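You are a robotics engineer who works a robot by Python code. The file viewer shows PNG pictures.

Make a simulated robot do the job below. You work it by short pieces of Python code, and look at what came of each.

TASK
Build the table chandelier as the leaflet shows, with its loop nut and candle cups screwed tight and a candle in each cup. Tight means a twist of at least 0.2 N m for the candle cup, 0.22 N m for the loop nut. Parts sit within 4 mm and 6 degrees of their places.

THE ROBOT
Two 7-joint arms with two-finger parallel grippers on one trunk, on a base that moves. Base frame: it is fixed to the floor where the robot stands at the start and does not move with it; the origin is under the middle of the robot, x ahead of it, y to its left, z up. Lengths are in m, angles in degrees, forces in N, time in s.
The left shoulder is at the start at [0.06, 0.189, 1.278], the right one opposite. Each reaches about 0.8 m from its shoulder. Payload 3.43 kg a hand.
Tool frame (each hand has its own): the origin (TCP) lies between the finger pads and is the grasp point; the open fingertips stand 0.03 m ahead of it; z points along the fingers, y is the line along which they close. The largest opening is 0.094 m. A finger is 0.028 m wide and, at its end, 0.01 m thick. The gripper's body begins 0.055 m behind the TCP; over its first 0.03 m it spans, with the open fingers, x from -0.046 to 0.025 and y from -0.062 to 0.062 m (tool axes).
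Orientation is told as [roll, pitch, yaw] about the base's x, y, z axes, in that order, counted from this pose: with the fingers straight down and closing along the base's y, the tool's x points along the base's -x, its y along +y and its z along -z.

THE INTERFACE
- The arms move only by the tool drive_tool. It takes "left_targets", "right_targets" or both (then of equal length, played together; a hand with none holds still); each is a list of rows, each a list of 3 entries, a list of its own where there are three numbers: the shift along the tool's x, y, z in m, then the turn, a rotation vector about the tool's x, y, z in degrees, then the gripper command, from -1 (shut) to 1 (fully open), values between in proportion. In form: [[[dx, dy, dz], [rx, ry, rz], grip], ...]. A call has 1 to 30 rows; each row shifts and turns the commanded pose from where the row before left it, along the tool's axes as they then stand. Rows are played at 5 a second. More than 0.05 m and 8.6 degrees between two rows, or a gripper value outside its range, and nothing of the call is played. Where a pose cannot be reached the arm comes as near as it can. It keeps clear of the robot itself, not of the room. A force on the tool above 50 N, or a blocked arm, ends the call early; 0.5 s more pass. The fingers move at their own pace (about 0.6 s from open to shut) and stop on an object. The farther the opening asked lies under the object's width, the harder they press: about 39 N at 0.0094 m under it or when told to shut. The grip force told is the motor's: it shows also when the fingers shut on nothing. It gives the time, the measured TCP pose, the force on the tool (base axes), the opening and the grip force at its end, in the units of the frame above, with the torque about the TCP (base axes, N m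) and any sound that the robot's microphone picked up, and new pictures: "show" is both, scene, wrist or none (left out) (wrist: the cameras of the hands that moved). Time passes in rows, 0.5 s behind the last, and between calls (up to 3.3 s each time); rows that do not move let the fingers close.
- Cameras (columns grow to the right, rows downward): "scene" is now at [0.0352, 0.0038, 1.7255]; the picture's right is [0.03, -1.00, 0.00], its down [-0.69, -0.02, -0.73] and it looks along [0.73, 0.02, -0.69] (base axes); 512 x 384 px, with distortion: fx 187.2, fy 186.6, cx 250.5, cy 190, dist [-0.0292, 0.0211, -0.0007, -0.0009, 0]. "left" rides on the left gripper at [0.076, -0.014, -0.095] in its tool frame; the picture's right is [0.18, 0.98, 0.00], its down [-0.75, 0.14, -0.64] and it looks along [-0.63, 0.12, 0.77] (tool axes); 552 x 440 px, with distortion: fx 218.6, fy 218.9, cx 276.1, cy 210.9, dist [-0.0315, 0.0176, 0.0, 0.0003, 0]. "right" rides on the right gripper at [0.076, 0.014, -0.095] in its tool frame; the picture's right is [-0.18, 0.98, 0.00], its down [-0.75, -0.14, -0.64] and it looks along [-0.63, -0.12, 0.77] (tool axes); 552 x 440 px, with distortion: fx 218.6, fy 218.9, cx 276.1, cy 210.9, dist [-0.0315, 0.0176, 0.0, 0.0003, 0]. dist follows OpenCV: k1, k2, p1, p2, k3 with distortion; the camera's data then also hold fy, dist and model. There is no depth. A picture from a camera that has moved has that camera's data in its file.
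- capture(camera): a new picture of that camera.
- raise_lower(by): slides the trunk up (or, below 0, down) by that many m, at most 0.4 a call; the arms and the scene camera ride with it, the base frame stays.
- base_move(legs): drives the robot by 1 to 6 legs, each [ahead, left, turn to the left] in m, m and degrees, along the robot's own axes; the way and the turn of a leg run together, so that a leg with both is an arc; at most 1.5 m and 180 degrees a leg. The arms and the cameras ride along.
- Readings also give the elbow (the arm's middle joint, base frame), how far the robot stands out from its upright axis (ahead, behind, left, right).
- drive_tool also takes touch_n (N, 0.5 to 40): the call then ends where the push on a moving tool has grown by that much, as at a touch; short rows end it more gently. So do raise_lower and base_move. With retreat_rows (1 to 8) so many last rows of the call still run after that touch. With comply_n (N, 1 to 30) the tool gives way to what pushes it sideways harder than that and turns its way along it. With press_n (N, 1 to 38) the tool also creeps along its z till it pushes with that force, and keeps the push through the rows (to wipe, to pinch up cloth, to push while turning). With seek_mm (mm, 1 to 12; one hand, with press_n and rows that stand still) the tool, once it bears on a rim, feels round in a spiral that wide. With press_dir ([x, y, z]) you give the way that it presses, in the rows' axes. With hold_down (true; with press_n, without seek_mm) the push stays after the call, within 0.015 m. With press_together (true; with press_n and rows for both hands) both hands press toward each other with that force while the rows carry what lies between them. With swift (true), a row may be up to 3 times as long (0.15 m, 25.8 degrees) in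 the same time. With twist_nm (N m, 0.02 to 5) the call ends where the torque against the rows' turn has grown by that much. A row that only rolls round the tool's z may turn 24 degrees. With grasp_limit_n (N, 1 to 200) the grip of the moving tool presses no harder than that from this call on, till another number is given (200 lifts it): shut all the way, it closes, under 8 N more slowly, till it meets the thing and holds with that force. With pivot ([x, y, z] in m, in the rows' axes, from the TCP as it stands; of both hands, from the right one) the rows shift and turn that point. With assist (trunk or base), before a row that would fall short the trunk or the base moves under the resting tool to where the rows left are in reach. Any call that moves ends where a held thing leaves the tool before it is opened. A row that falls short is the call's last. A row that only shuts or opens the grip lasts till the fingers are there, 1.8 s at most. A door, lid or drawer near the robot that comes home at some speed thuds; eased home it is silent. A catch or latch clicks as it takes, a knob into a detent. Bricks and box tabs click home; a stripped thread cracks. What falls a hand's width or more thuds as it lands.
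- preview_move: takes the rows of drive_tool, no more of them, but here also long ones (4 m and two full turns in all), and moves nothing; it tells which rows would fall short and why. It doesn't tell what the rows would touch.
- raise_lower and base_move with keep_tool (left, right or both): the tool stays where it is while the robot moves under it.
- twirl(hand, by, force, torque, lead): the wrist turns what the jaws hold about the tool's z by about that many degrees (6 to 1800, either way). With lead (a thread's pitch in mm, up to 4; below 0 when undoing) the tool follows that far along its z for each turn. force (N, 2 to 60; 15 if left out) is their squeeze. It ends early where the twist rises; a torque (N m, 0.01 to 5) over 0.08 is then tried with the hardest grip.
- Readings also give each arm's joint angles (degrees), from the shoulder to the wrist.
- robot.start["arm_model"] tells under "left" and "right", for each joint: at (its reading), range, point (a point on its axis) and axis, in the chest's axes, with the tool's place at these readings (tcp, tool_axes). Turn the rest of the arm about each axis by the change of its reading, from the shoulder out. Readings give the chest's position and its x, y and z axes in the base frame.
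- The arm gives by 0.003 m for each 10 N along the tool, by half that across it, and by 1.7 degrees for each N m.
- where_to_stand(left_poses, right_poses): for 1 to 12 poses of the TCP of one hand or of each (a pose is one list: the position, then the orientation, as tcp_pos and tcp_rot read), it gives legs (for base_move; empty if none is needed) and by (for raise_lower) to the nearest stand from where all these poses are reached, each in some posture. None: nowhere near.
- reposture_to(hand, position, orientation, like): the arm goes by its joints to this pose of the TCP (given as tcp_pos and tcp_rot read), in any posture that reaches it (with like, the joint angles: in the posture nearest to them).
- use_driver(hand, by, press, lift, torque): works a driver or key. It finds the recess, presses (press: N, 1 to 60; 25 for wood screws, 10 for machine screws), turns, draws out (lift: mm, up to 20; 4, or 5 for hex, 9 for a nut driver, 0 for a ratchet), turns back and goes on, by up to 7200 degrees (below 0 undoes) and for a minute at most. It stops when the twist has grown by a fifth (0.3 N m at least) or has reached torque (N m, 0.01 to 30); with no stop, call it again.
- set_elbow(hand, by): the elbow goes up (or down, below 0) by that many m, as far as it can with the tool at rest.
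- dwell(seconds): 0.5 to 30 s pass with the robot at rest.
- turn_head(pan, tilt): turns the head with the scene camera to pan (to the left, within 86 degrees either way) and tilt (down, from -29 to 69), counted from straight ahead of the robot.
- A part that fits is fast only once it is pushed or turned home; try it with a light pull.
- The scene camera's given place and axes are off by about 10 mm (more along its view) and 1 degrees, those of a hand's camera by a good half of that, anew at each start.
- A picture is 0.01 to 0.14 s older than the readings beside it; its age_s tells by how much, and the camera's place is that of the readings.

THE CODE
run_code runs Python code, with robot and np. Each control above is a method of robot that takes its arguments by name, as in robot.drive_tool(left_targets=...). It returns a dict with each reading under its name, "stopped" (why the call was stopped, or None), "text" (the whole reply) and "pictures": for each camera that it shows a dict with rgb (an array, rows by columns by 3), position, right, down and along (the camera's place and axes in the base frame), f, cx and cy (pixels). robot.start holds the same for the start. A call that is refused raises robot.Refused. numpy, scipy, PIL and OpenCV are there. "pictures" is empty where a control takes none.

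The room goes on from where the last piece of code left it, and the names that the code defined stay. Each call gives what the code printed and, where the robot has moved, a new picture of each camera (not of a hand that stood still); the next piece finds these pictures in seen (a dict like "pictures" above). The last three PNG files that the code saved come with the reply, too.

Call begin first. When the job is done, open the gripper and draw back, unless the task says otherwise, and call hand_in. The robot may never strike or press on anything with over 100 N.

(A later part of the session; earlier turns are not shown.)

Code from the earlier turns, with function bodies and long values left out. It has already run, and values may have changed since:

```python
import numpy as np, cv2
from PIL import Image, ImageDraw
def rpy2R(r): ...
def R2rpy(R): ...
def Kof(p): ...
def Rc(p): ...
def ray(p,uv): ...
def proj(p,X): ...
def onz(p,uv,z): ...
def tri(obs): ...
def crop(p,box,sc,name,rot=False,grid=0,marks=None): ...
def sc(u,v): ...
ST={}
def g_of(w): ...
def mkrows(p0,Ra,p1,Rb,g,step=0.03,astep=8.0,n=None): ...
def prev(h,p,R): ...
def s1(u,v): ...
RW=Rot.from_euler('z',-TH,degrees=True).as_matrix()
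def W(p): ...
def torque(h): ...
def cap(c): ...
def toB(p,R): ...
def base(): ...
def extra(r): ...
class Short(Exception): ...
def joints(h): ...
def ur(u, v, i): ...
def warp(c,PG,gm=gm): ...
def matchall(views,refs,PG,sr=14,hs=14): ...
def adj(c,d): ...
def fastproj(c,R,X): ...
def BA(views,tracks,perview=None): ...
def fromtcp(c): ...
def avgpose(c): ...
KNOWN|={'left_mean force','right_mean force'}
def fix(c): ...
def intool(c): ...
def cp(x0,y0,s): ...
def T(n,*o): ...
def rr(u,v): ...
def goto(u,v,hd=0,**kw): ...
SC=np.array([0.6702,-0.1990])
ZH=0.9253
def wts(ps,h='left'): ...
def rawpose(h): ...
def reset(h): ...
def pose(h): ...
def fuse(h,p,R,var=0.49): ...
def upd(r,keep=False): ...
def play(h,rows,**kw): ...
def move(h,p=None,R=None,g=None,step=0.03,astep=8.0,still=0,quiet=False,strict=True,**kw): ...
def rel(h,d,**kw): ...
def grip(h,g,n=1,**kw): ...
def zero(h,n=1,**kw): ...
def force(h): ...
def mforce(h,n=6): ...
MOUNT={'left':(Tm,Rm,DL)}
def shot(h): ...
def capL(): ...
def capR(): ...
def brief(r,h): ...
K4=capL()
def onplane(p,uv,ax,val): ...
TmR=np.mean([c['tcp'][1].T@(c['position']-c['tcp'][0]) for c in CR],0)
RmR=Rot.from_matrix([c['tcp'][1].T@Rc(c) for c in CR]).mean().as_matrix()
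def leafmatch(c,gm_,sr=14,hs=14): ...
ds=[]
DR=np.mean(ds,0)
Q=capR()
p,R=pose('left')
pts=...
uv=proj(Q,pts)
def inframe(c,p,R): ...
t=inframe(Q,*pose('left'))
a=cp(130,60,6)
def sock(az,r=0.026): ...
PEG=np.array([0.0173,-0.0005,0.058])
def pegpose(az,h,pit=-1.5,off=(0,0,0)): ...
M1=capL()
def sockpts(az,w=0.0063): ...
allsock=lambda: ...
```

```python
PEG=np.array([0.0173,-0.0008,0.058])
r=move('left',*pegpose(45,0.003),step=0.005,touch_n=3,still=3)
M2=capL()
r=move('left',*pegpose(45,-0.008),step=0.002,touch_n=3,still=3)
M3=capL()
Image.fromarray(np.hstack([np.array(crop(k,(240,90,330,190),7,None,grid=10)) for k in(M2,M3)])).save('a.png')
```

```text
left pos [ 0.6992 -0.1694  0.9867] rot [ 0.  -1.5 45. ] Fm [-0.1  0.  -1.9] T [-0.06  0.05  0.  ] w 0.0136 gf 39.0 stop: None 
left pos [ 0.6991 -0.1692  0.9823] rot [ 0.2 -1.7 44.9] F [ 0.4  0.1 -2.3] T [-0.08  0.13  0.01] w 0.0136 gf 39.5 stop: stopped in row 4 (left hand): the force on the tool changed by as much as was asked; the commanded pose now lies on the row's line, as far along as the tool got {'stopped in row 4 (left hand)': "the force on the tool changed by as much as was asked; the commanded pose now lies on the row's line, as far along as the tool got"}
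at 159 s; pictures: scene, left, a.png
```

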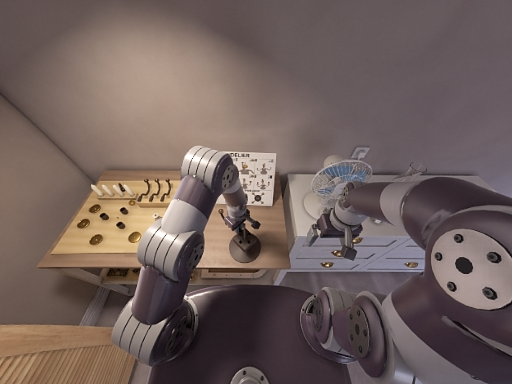

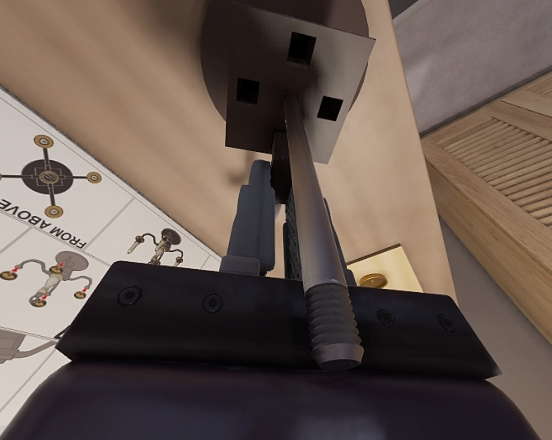

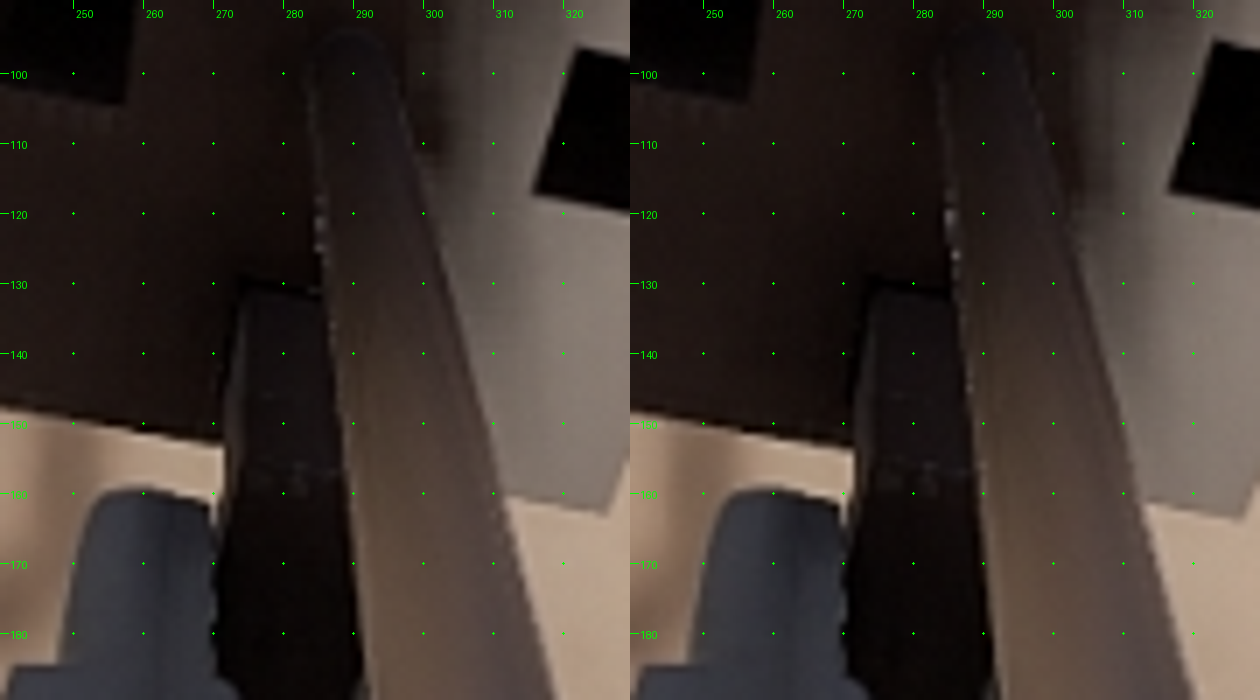

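```python
def bright(c,gain=4,gam=0.7):
    q=dict(c); q['rgb']=(np.clip(c['rgb'].astype(float)/255*gain,0,1)**gam*255).astype(np.uint8); return q
M3=capL()
p,R=pose('left')
crop(bright(M3),(255,110,305,165),18,'a.png',grid=5,marks=proj(M3,sockpts(45)))
print(proj(M3,[p+R@(PEG+np.array([i*.0055,j*.0055,0])) for i,j in((1,-1),(1,1),(-1,-1))]), proj(M3,sockpts(45)))
```

```text
[[274.9228 130.1576]
 [290.8405 133.2832]
 [271.903  145.5014]] [[273.5789 129.9046]
 [292.0239 133.4677]
 [287.7339 150.5591]
 [270.2076 147.3704]]
at 159 s; pictures: a.png
```

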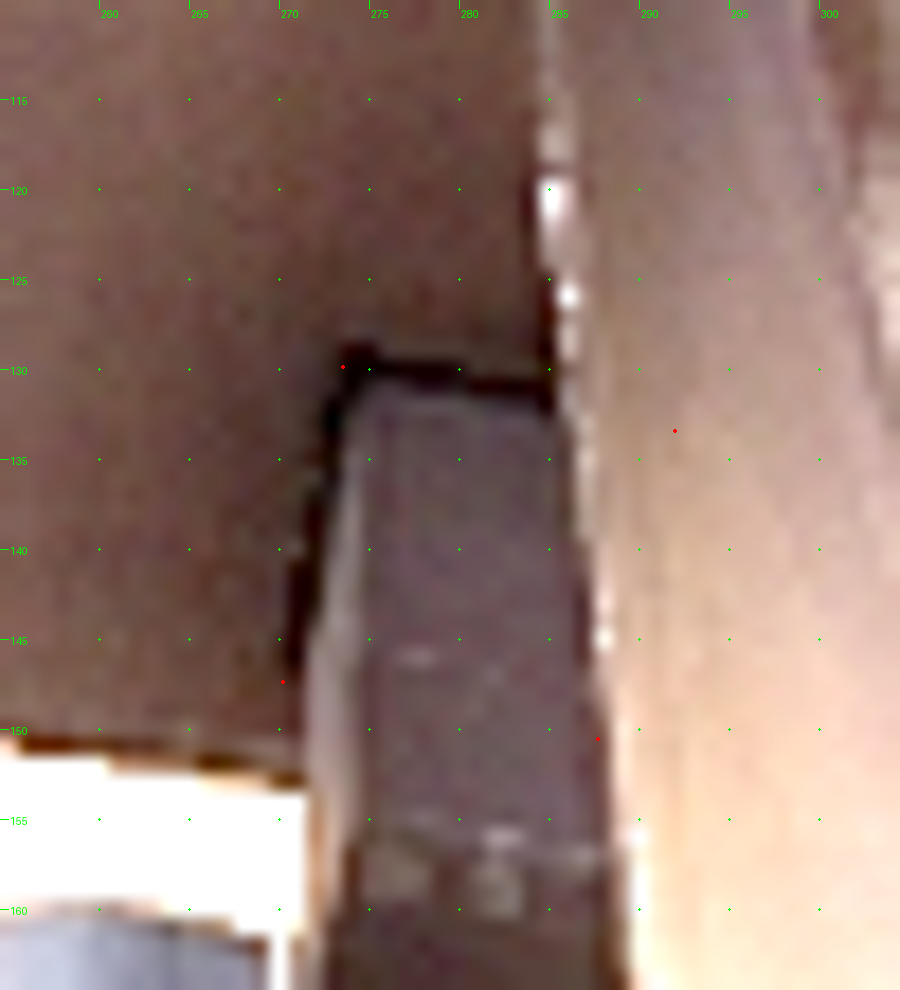

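```python
def trel(h,d,**kw):
    p,R=pose(h); return move(h,p+R@np.array(d,float),**kw)
def extra(r): return {k:v for k,v in r.items() if k not in KNOWN and 'joints allow' not in k and not k.startswith('stopped in')}
r=trel('left',[0.0005,-0.0005,-0.001],still=1)
r=rel('left',[0,0,-0.010],step=0.002,touch_n=3,still=3)
M4=capL(); crop(bright(M4),(255,110,305,165),14,'a.png',grid=5,marks=proj(M4,sockpts(45)))
```

```text
left pos [ 0.6991 -0.1703  0.9833] rot [ 0.2 -1.6 44.9] F [-0.7 -0.2 -2.2] T [-0.09  0.09  0.02] w 0.0136 gf 39.4 stop: None 
left pos [ 0.7    -0.1694  0.9825] rot [ 0.1 -1.7 44.9] F [-0.7  0.5 -1.5] T [-0.1   0.02  0.01] w 0.0136 gf 38.6 stop: stopped in row 3 (left hand): the force on the tool changed by as much as was asked; the commanded pose now lies on the row's line, as far along as the tool got
at 160 s; pictures: scene, a.png
```

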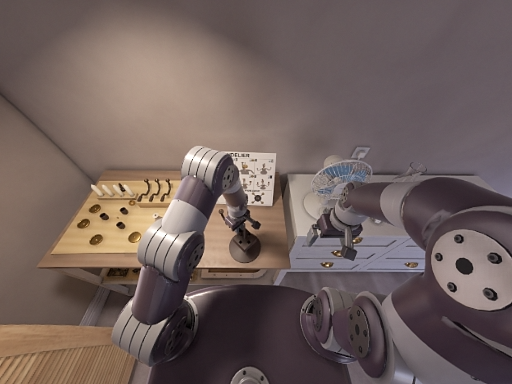

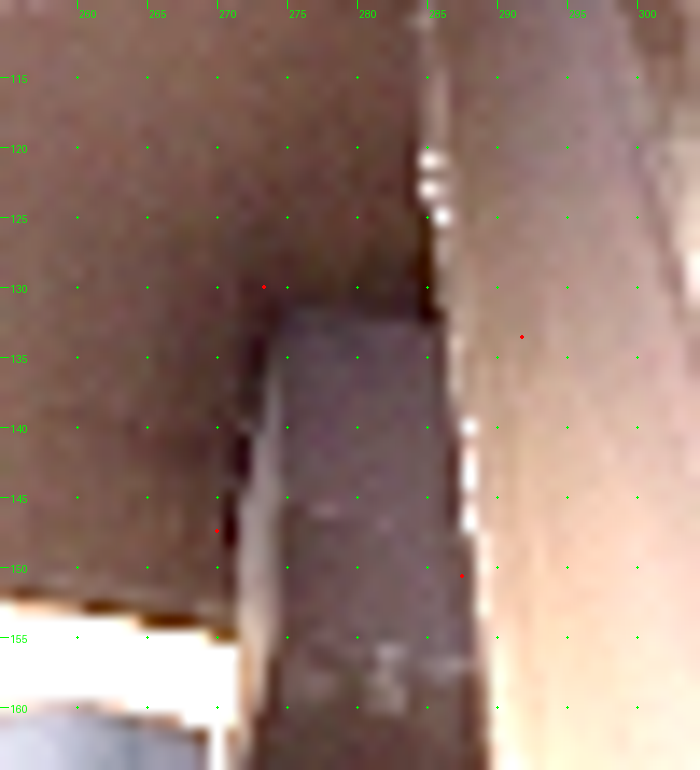

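```python
r=trel('left',[-0.0006,0,-0.0012],still=2)
M5=capL()
r=zero('left',3,press_n=6,seek_mm=2); brief(r,'left')
M6=capL()
Image.fromarray(np.hstack([np.array(crop(bright(k),(255,110,305,165),12,None,grid=5)) for k in(M5,M6)])).save('a.png')
```

```text
left pos [ 0.6994 -0.1688  0.9833] rot [ 0.2 -1.7 44.9] Fm [ 0.2 -0.  -2. ] T [-0.13  0.1  -0.01] w 0.0136 gf 38.9 stop: None 
left pos [ 0.6993 -0.1693  0.9568] rot [-0.4 -1.2 45.3] Fm [ 0.2 -0.7  2.3] T [-0.11 -0.01 -0.06] w 0.0136 gf 38.8 stop: stopped in row 3 (left hand): it sank and bears again, or is held from two sides; the commanded pose is now the measured one {'the left tool went since the first touch': [-0.0002, 0.0004, 0.0]}
at 172 s; pictures: scene, left, a.png
```

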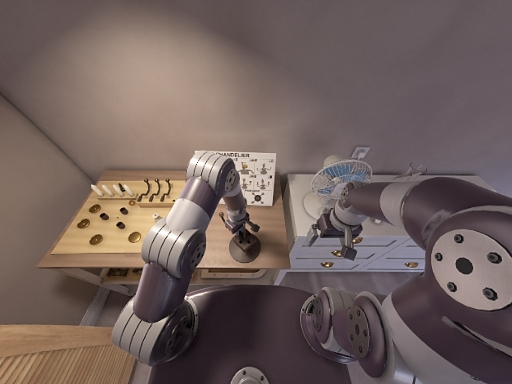

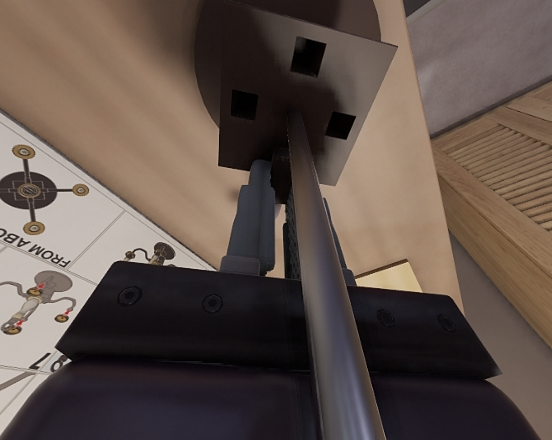

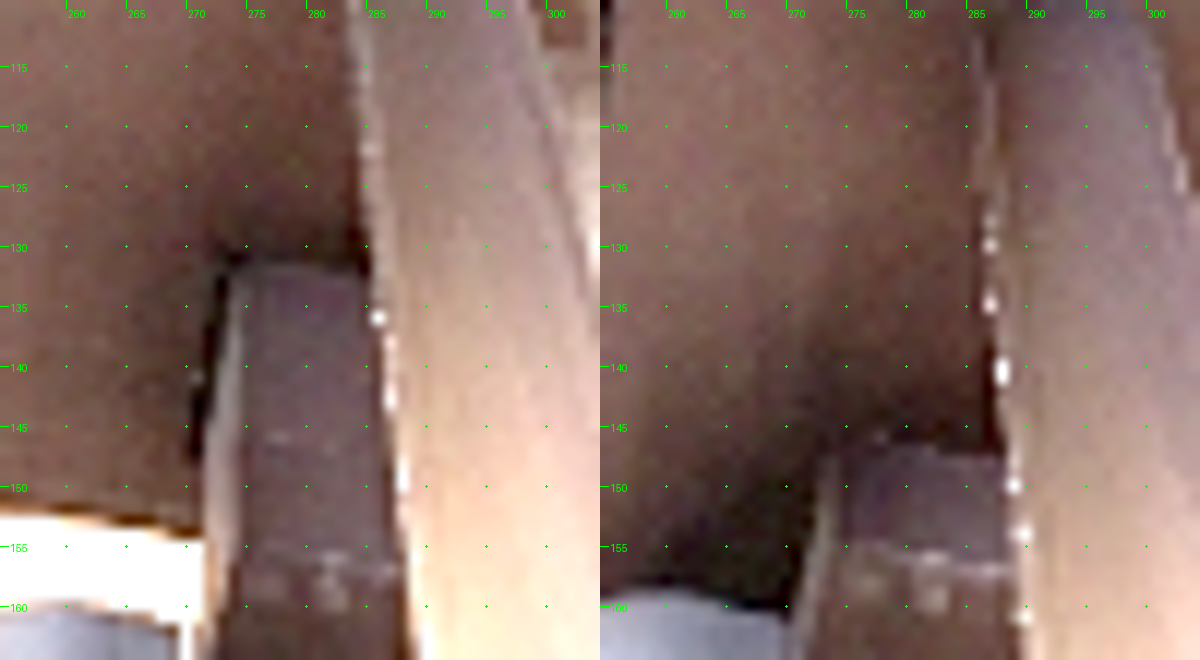

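```python
r=grip('left',g_of(0.026))
r=rel('left',[0,0,0.03],step=0.01,touch_n=4)
r=rel('left',[0,0,0.13],step=0.025)
r=move('left',[0.70,-0.12,1.14],[0,0,-20],g=1,still=2)
N1=capL(); crop(N1,(100,0,400,270),4,'a.png',grid=20,marks=proj(N1,allsock()))
```

```text
left pos [ 0.6994 -0.1688  0.9564] rot [-0.3 -1.2 45.3] Fm [-0.2 -0.4 -0.4] T [-0.01  0.02  0.  ] w 0.0266 gf 0.1 stop: None 
left pos [ 0.6997 -0.1686  0.9866] rot [-0.3 -1.2 45.3] F [-0.7  0.   0. ] T [0.02 0.01 0.03] w 0.0266 gf 0.0 stop: None 
left pos [ 0.6991 -0.1679  1.1162] rot [-0.4 -1.2 45.3] F [-0.2 -0.3  0.6] T [ 0.   -0.03 -0.03] w 0.0266 gf 0.0 stop: None 
left pos [ 0.7007 -0.121   1.14  ] rot [ -0.   -0.1 -20.2] Fm [-0.4  0.1 -0. ] T [ 0.    0.01 -0.02] w 0.0938 gf 0.0 stop: None
at 179 s; pictures: scene, left, a.png
```

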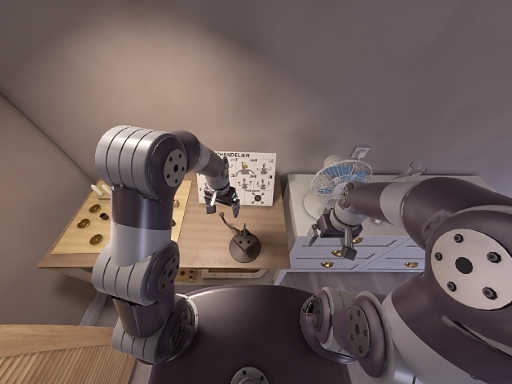

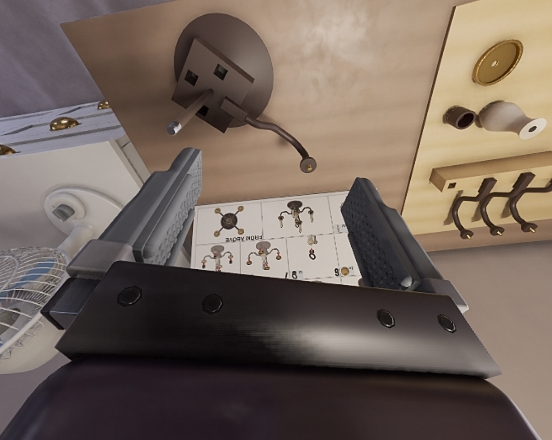

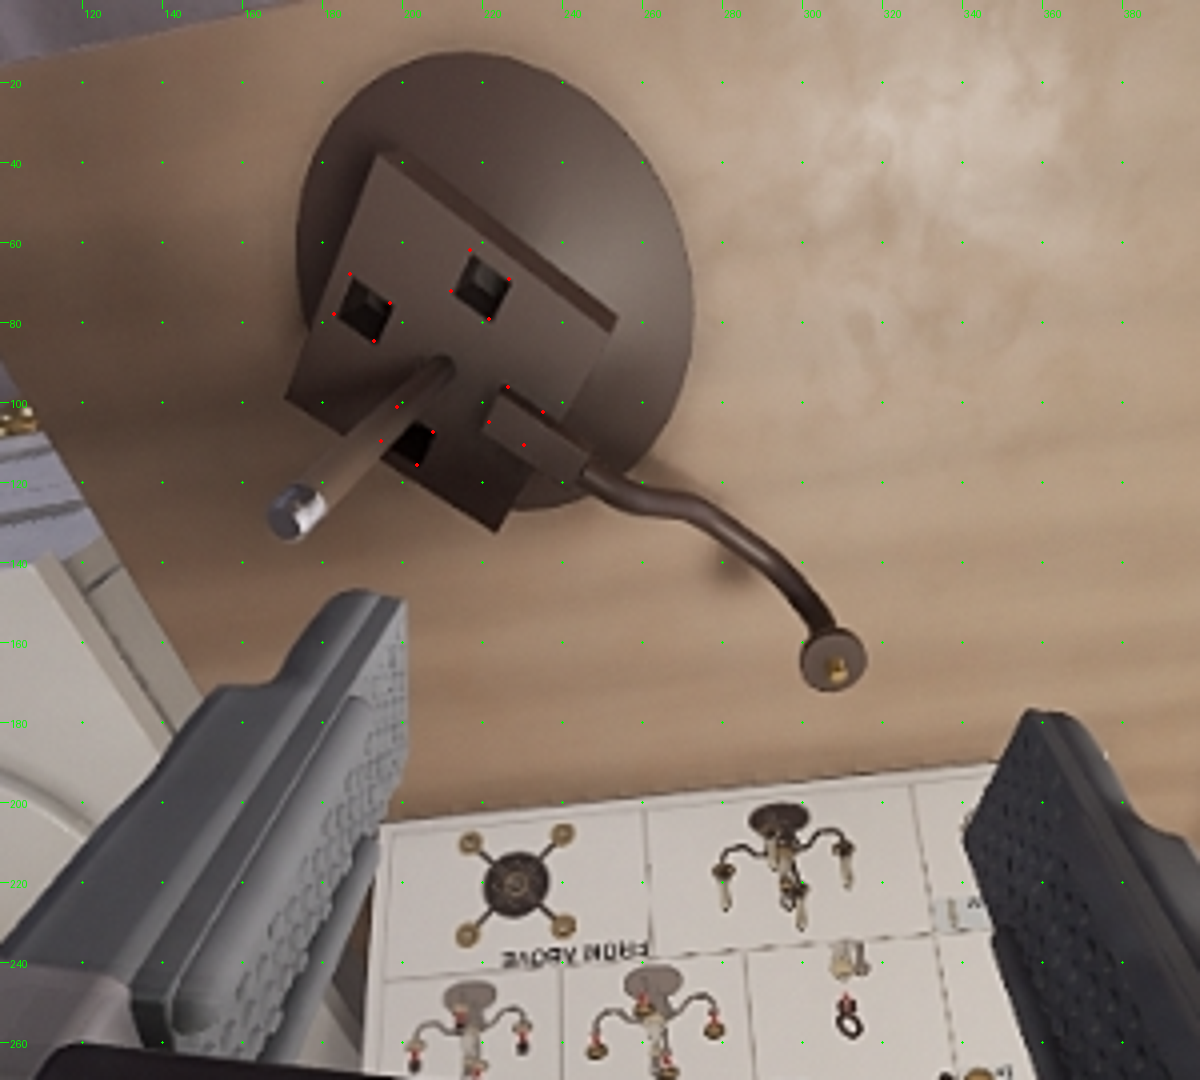

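```python
def to_tray(v=0.10,hd=-35,u=0.27):
    goto(u-0.003,v,0); return goto(u,v,hd)
def to_stand(v=-0.22,u=0.28):
    (bu,bv),a=base(); goto(0.265,bv-0.01,0); return goto(u,v,0)
r=move('left',[0.66,0.10,1.15],[0,0,15],quiet=True)
to_tray(0.09)
def root_check(v):
    c=capL()
    e=np.array([np.cos(np.radians(1)),np.sin(np.radians(1)),0]);f=np.array([-e[1],e[0],0]);o=np.array([0.926,v,0.8875])
    pts=[o+i*e+j*0.0068*f for i in(-0.0248,0.0066) for j in(-1,1)]
    crop(bright(c,2.5),(240,110,330,230),8,'a.png',grid=10,marks=proj(c,pts)); return c
r=move('left',[0.90,0.2555,1.03],[0,0,1],g=g_of(0.028),quiet=True)
r=move('left',[0.9255,0.2555,0.935],[0,0,1],step=0.02,still=2); joints('left')
c=root_check(0.2555)
```

```text
base (array([0.265, 0.082]), 0.1) None {} F [ 0.3 -0.2  0.5] [-0.2 -0.5  0.7]
base (array([0.274, 0.088]), -35.3) None {} F [-0.  -0.1 -0.6] [ 0.1  1.  -0.2]
left pos [0.9245 0.255  0.9352] rot [0.1 0.  1. ] Fm [ 0.7 -0.2 -0.5] T [-0.02  0.01  0.01] w 0.0276 gf 0.1 stop: None 
[40.4, 67.6, 5.2, 71.8, 0.0, 35.3, -4.4] elbow [0.739 0.239 1.341] chest z 1.2662
at 190 s; pictures: scene, right, left, a.png
```

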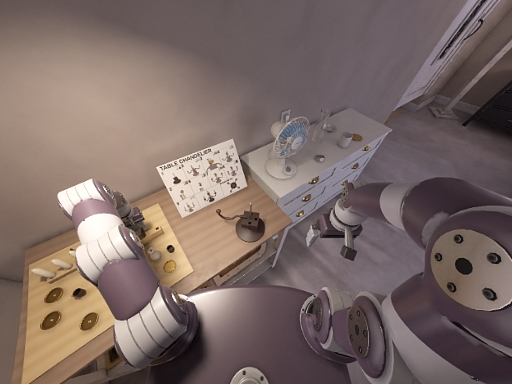

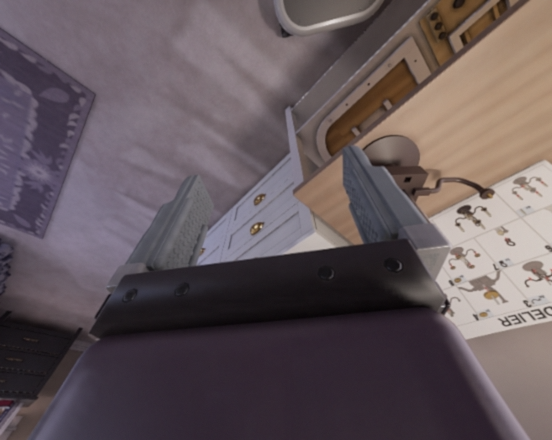

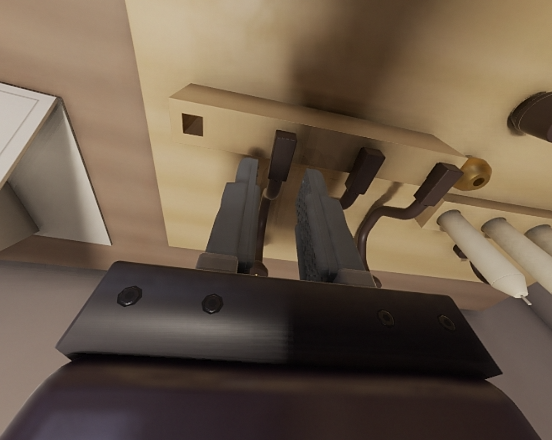

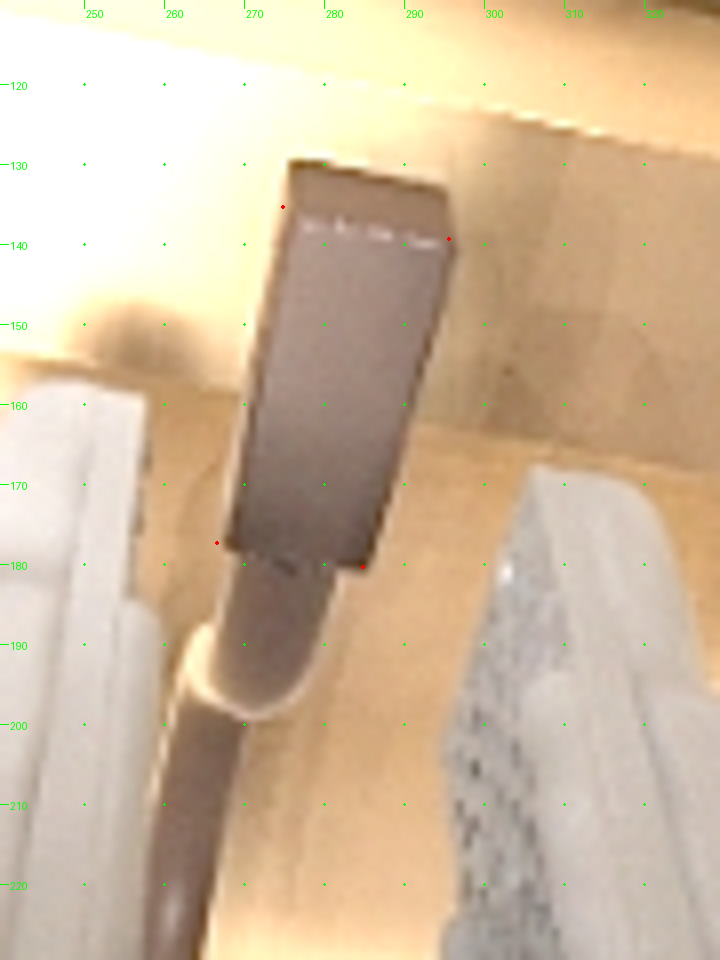

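```python
def pick_arm(u,v):
    move('left',[u,v,0.9078],[0,0,1],step=0.01,touch_n=4,still=2)
    grip('left',-1)
    r=rel('left',[0,0,0.04],step=0.005,touch_n=8,still=3)
    assert not r['stopped']
    rel('left',[-0.01,0,0.04],step=0.02,still=2,quiet=True)
    c=capL(); ref=[(274.5,131.6),(290.9,133.8),(274.5,155.2),(298.5,159.1)]
    Image.fromarray(np.hstack([np.array(crop(bright(k,2.5),(260,120,310,175),12,None,grid=5,marks=ref)) for k in(K4,c)])).save('a.png')
    return c
c=pick_arm(0.9255,0.2558)
```

```text
left pos [0.9254 0.2557 0.9077] rot [0. 0. 1.] Fm [ 0.2 -0.4  0.2] T [-0.   -0.01  0.02] w 0.0276 gf 0.0 stop: None 
left pos [0.9253 0.2557 0.9075] rot [0. 0. 1.] Fm [-0.3  0.5 -0.1] T [-0.03  0.04 -0.02] w 0.0135 gf 39.2 stop: None 
left pos [0.9252 0.2556 0.9068] rot [0.1 0.1 1. ] F [-1.   0.5 -1.2] T [-0.03  0.02 -0.04] w 0.0135 gf 39.2 stop: stopped in row 3 (left hand): the force on the tool changed by as much as was asked; the commanded pose now lies on the row's line, as far along as the tool got 
Traceback (most recent call last):
  File "code45", line 11, in <module>
    c=pick_arm(0.9255,0.2558)
  File "code45", line 6, in pick_arm
    assert not r['stopped']
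           ^^^^^^^^^^^^^^^^
AssertionError
at 194 s; pictures: scene, left
```

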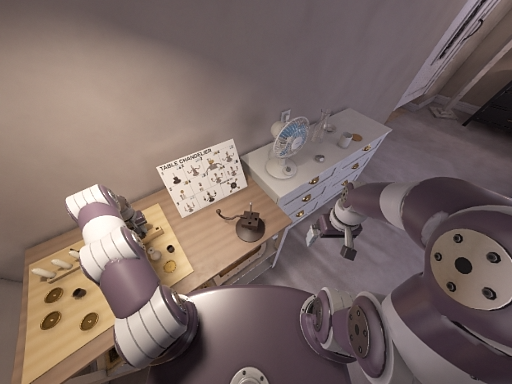

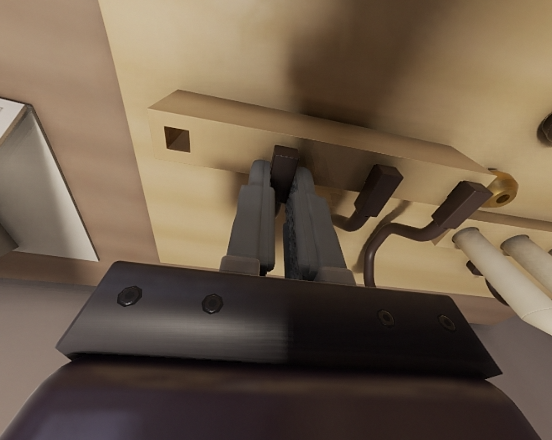

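```python
def rot_about(h,pt,rpy,dp=(0,0,0),**kw):
    p,R=pose(h); R2=rpy2R(rpy); pt=np.array(pt); return move(h,p+R@pt-R2@pt+np.array(dp),R2,**kw)
r=rot_about('left',[0.0165,0,0.045],[0,-1.5,1],dp=[0,0,0.001],astep=0.5,still=4)
r=rel('left',[0,0,0.006],step=0.002,touch_n=8,still=4)
```

```text
left pos [0.9234 0.2556 0.9084] rot [ 0.  -1.2  0.9] Fm [-1.8  1.4 -3. ] T [0.08 0.11 0.02] w 0.0135 gf 38.9 stop: None 
left pos [0.9241 0.2555 0.9148] rot [ 0.  -1.2  0.9] Fm [-2.1  1.6 -3.3] T [ 0.09  0.16 -0.03] w 0.0135 gf 38.9 stop: None
at 197 s; pictures: scene, left
```

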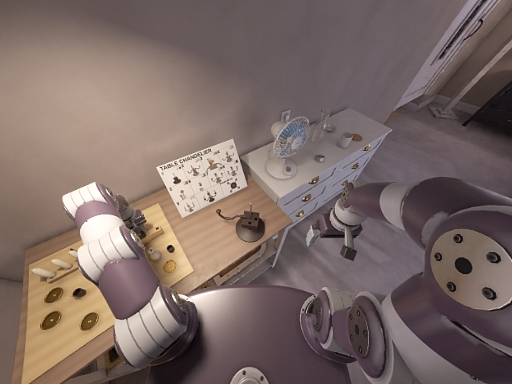

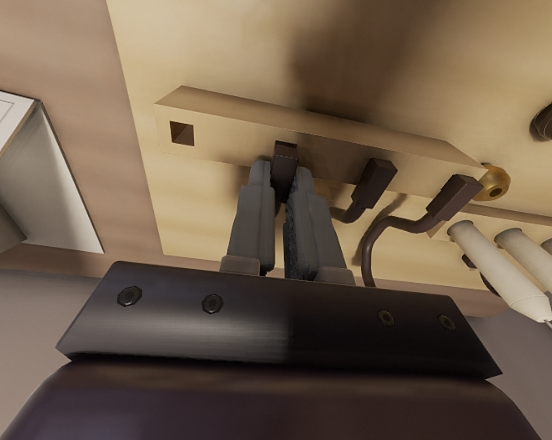

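```python
r=rel('left',[-0.0004,0.0003,0.004],step=0.002,touch_n=8,still=3)
r=rel('left',[0,0,0.03],step=0.004,touch_n=8,still=3)
assert not r['stopped']
r=rel('left',[-0.01,0,0.04],step=0.02,still=2)
def cmp_arm():
    c=capL(); ref=[(274.5,131.6),(290.9,133.8),(274.5,155.2),(298.5,159.1)]
    Image.fromarray(np.hstack([np.array(crop(bright(k,2.5),(260,120,310,175),12,None,grid=5,marks=ref)) for k in(K4,c)])).save('a.png')
    return c
c=cmp_arm()
```

```text
left pos [0.9239 0.2556 0.9186] rot [ 0.1 -1.2  0.9] Fm [-0.2  0.6 -2. ] T [-0.01  0.12 -0.01] w 0.0135 gf 39.1 stop: None 
left pos [0.9237 0.255  0.9485] rot [ 0.1 -1.3  0.9] Fm [ 0.1 -0.2 -2.4] T [0.02 0.09 0.  ] w 0.0135 gf 39.5 stop: None 
left pos [0.9138 0.2547 0.9883] rot [ 0.  -1.3  0.9] Fm [-0.4 -0.7 -1.4] T [-0.01  0.14 -0.01] w 0.0135 gf 38.4 stop: None
at 202 s; pictures: scene, left, a.png
```

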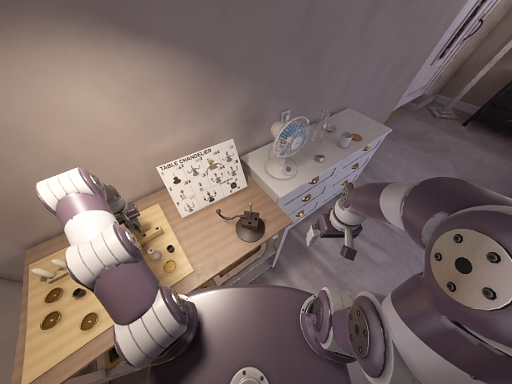

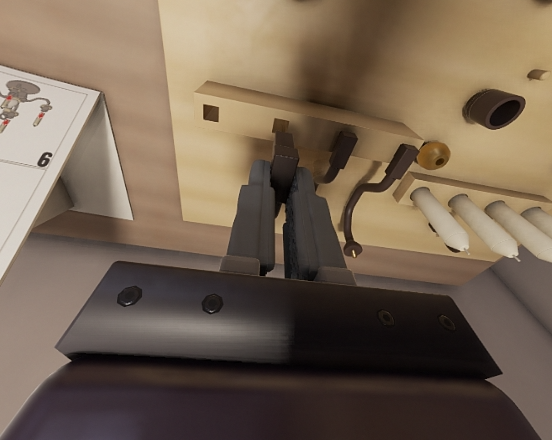

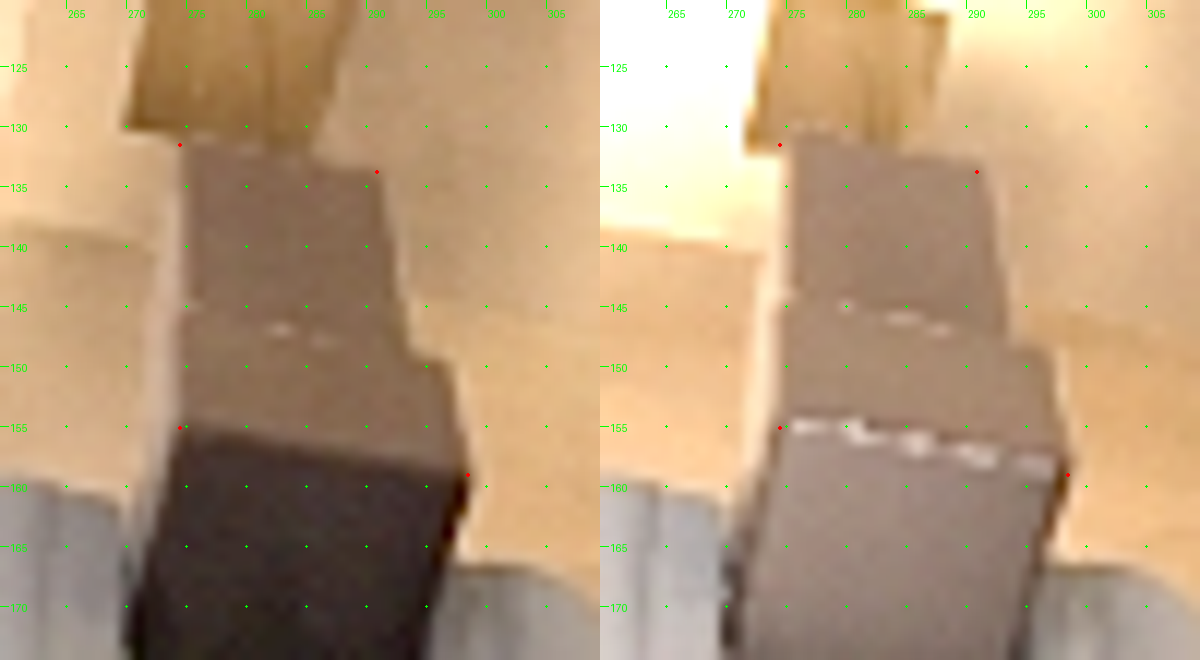

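```python
PEG=np.array([0.0177,-0.0005,0.058])
r=move('left',[0.89,0.25,1.03],[0,0,1],step=0.02,quiet=True)
r=move('left',[0.76,0.18,1.16],[0,0,-30],quiet=True)
to_stand()
def hover_arm(az):
    move('left',*pegpose(az,0.18),quiet=True); joints('left')
    move('left',*pegpose(az,0.08),step=0.02,quiet=True)
    move('left',*pegpose(az,0.02),step=0.015,touch_n=4,still=1,quiet=True); capL()
    move('left',*pegpose(az,0.008),step=0.005,touch_n=4,still=1,quiet=True); capL()
    move('left',*pegpose(az,0.002),step=0.003,touch_n=3,still=3)
    c=capL(); crop(bright(c,3),(225,60,345,170),9,'a.png',grid=10,marks=proj(c,allsock())); return c
c=hover_arm(-45)
```

```text
base (array([0.267, 0.075]), -0.1) None {} F [ 0.3  0.3 -1.9] [ 0.3 -0.1 -0.9]
base (array([ 0.283, -0.216]), -0.3) None {} F [-0.3 -0.4 -1.7] [-0.2  0.2 -0.1]
[-28.7, 25.3, 7.2, 99.8, 0.4, 46.3, -16.2] elbow [ 0.5   -0.113  1.522] chest z 1.2664
left pos [ 0.7001 -0.2282  0.9857] rot [  0.   -1.5 -45. ] Fm [-0.1 -0.2 -2.2] T [0.1  0.06 0.02] w 0.0135 gf 39.0 stop: None
at 220 s; pictures: scene, right, left, a.png
```

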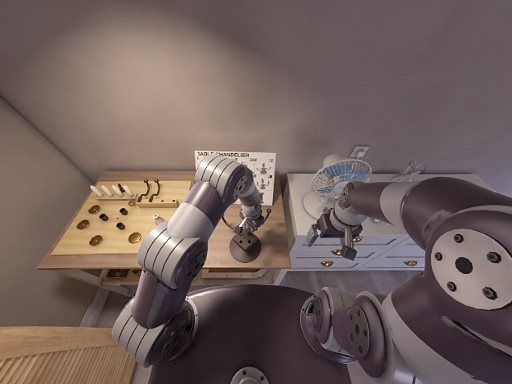

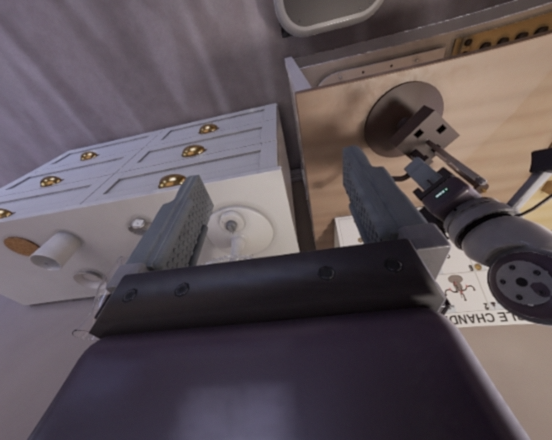

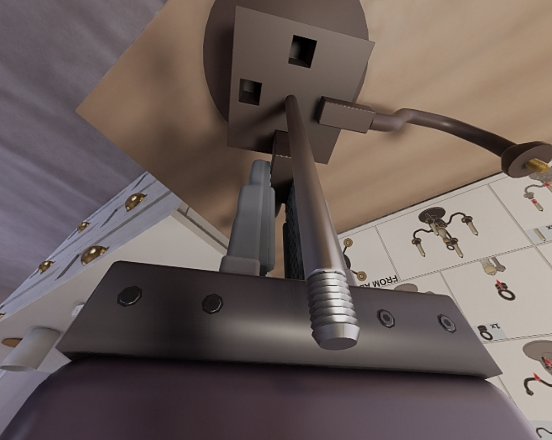

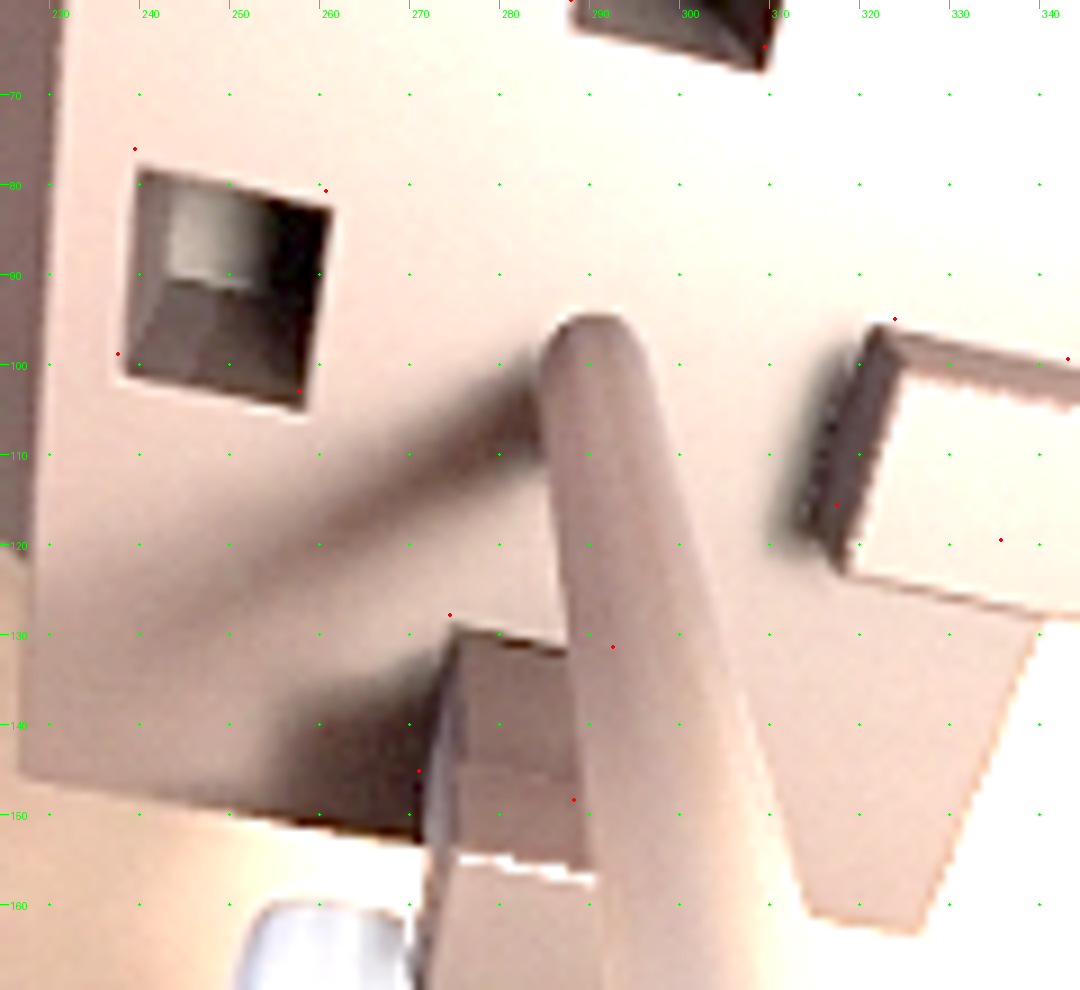

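```python
def seat_arm(d):
    trel('left',d,still=2)
    r=zero('left',3,press_n=6,seek_mm=2); brief(r,'left')
    c=capL(); crop(bright(c,2.5),(225,80,345,190),7,'a.png',grid=10)
    return pose('left')[0][2]
z=seat_arm([-0.0008,0.0003,0])
```

```text
left pos [ 0.7008 -0.2286  0.9859] rot [  0.   -1.5 -45. ] Fm [ 0.3 -0.3 -2.2] T [0.05 0.08 0.02] w 0.0135 gf 38.9 stop: None 
left pos [ 0.7006 -0.2271  0.9578] rot [ -0.8  -1.7 -45. ] Fm [0.  0.5 1.2] T [-0.17  0.09  0.1 ] w 0.0135 gf 38.7 stop: stopped in row 3 (left hand): it sank and bears again, or is held from two sides; the commanded pose is now the measured one {'the left tool went since the first touch': [-0.0001, 0.0011, 0.0001]}
at 228 s; pictures: scene, left, a.png
```

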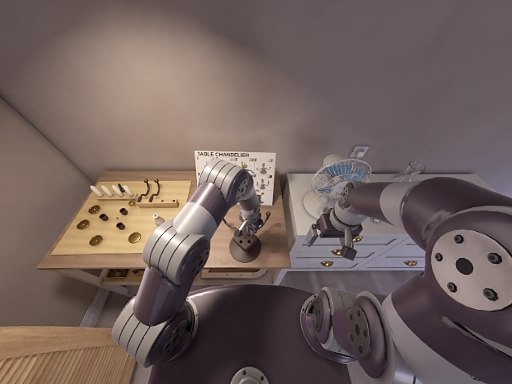

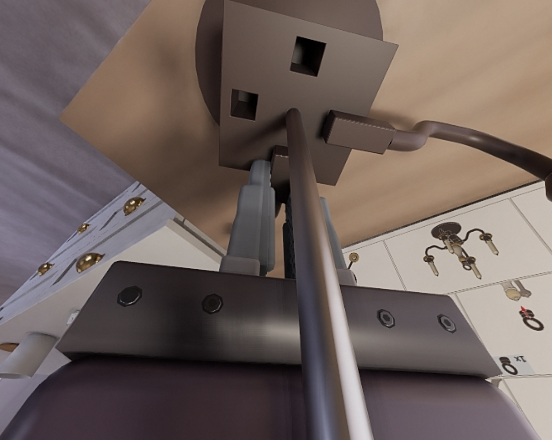

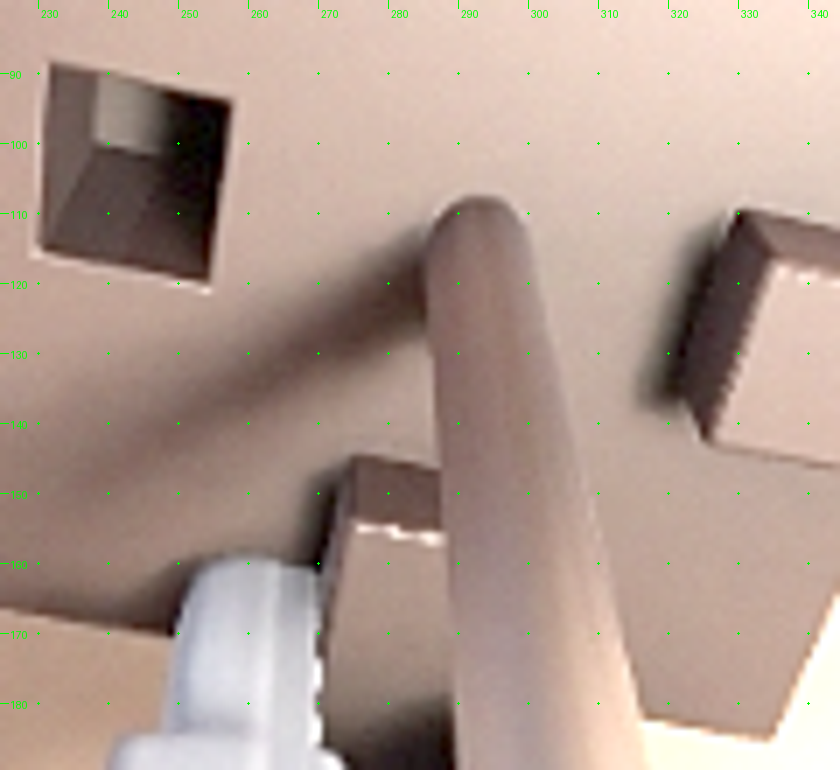

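```python
def leave_arm():
    grip('left',g_of(0.026))
    r=rel('left',[0,0,0.03],step=0.01,touch_n=4,quiet=True); assert not r['stopped']
    rel('left',[0,0,0.15],step=0.025,quiet=True)
    move('left',[0.66,0.10,1.15],[0,0,15],quiet=True)
leave_arm()
to_tray(0.12)
r=move('left',[0.90,0.3173,1.03],[0,0,1],g=g_of(0.028),quiet=True)
r=move('left',[0.9245,0.3173,0.935],[0,0,1],step=0.02,still=2); joints('left')
def root_check(u,v):
    c=capL()
    e=np.array([np.cos(np.radians(1)),np.sin(np.radians(1)),0]);f=np.array([-e[1],e[0],0]);o=np.array([u,v,0.8875])
    pts=[o+i*e+j*0.0068*f for i in(-0.0235,0.0075) for j in(-1,1)]
    crop(bright(c,2),(240,110,330,230),7,'a.png',grid=10,marks=proj(c,pts)); return c
c=root_check(0.9245,0.3173)
```

```text
left pos [ 0.7012 -0.2271  0.9572] rot [ -0.8  -1.7 -45. ] Fm [-0.2 -0.2 -0.2] T [ 0.   -0.02 -0.04] w 0.0262 gf 0.1 stop: None 
base (array([0.262, 0.113]), -0.2) None {} F [-0.3  1.2 -0.3] [-0.   0.2 -0.3]
base (array([0.271, 0.115]), -34.5) None {} F [-0.3 -0.3 -0.5] [0.2 0.3 0.1]
left pos [0.9257 0.3175 0.9348] rot [-0.1  0.   0.9] Fm [ 0.4 -0.1 -0.2] T [ 0.02 -0.07 -0.03] w 0.0284 gf 0.1 stop: None 
[43.3, 65.6, 11.8, 64.6, 0.3, 38.0, -8.1] elbow [0.732 0.287 1.331] chest z 1.2667
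at 246 s; pictures: scene, right, left, a.png
```

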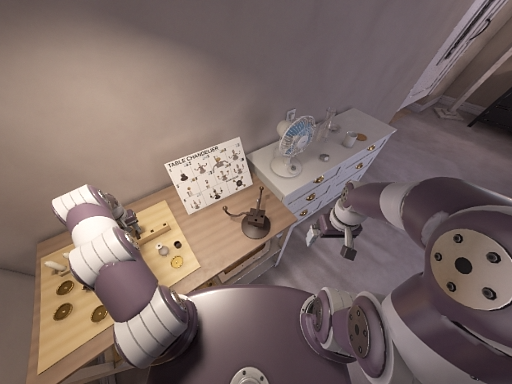

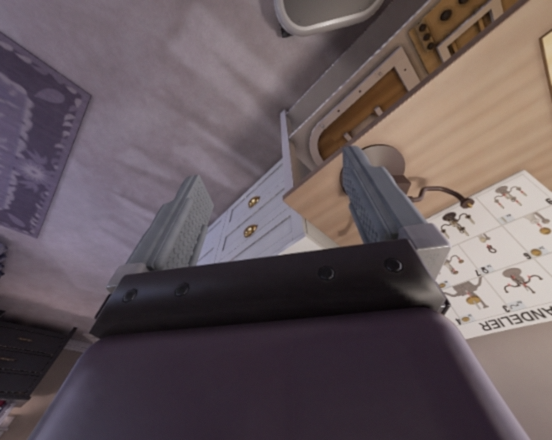

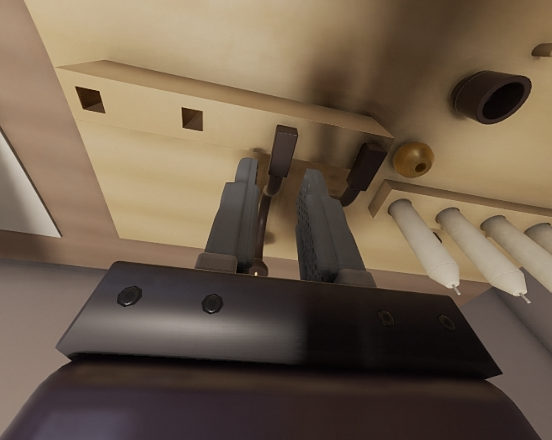

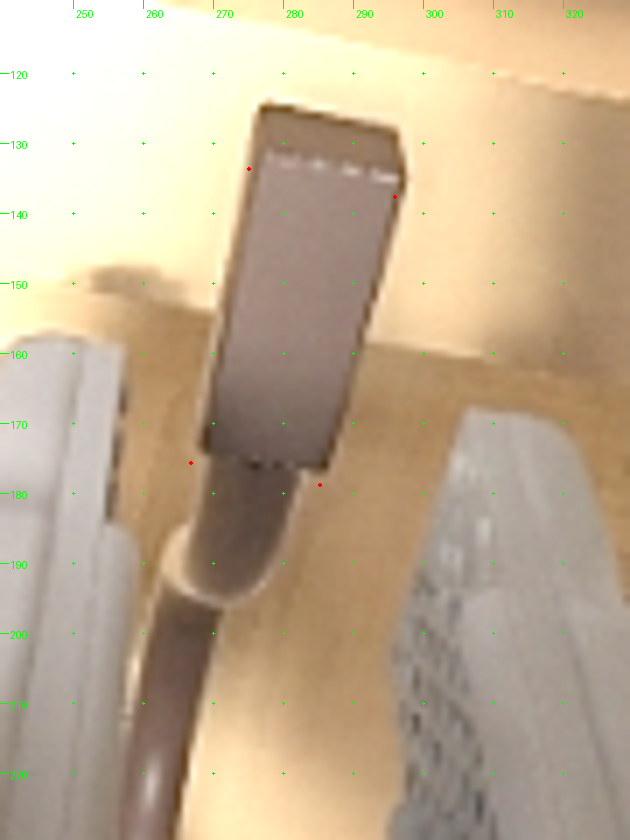

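```python
def pick_arm(u,v):
    move('left',[u,v,0.9078],[0,0,1],step=0.01,touch_n=4,still=2)
    grip('left',-1)
    rot_about('left',[0.0165,0,0.045],[0,-1.3,1],dp=[0,0,0.001],astep=0.5,still=4)
    F=RW@np.array(ST['left_mean force'])
    r=rel('left',[F[0]*0.00017,F[1]*0.00017,0.006],step=0.002,touch_n=8,still=4); assert not r['stopped']
    F=RW@np.array(ST['left_mean force'])
    r=rel('left',[F[0]*0.00017,F[1]*0.00017,0.032],step=0.004,touch_n=8,still=3); assert not r['stopped']
    rel('left',[-0.01,0,0.04],step=0.02,still=2,quiet=True)
    return cmp_arm()
c=pick_arm(0.923,0.3178)
```

```text
left pos [0.9236 0.3175 0.9074] rot [-0.1  0.   1. ] Fm [-0.1  0.1 -0.2] T [-0.03  0.03 -0.02] w 0.0284 gf 0.1 stop: None 
left pos [0.924  0.3174 0.9073] rot [-0.1  0.   1. ] Fm [-0.   0.6 -0. ] T [-0.01  0.   -0.03] w 0.0134 gf 38.4 stop: None 
left pos [0.9232 0.3172 0.9086] rot [ 0.  -1.3  1. ] Fm [ 2.8 -0.2 -1.9] T [ 0.   -0.05 -0.03] w 0.0134 gf 39.2 stop: None 
left pos [0.9237 0.3174 0.9148] rot [-0.  -1.2  1. ] Fm [ 0.5 -1.3 -2.4] T [-0.06  0.06  0.02] w 0.0134 gf 39.0 stop: None 
left pos [0.9237 0.3173 0.9472] rot [-0.  -1.2  1. ] Fm [-0.2  0.1 -2. ] T [ 0.05  0.09 -0.01] w 0.0134 gf 38.8 stop: None
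at 255 s; pictures: scene, left, a.png
```

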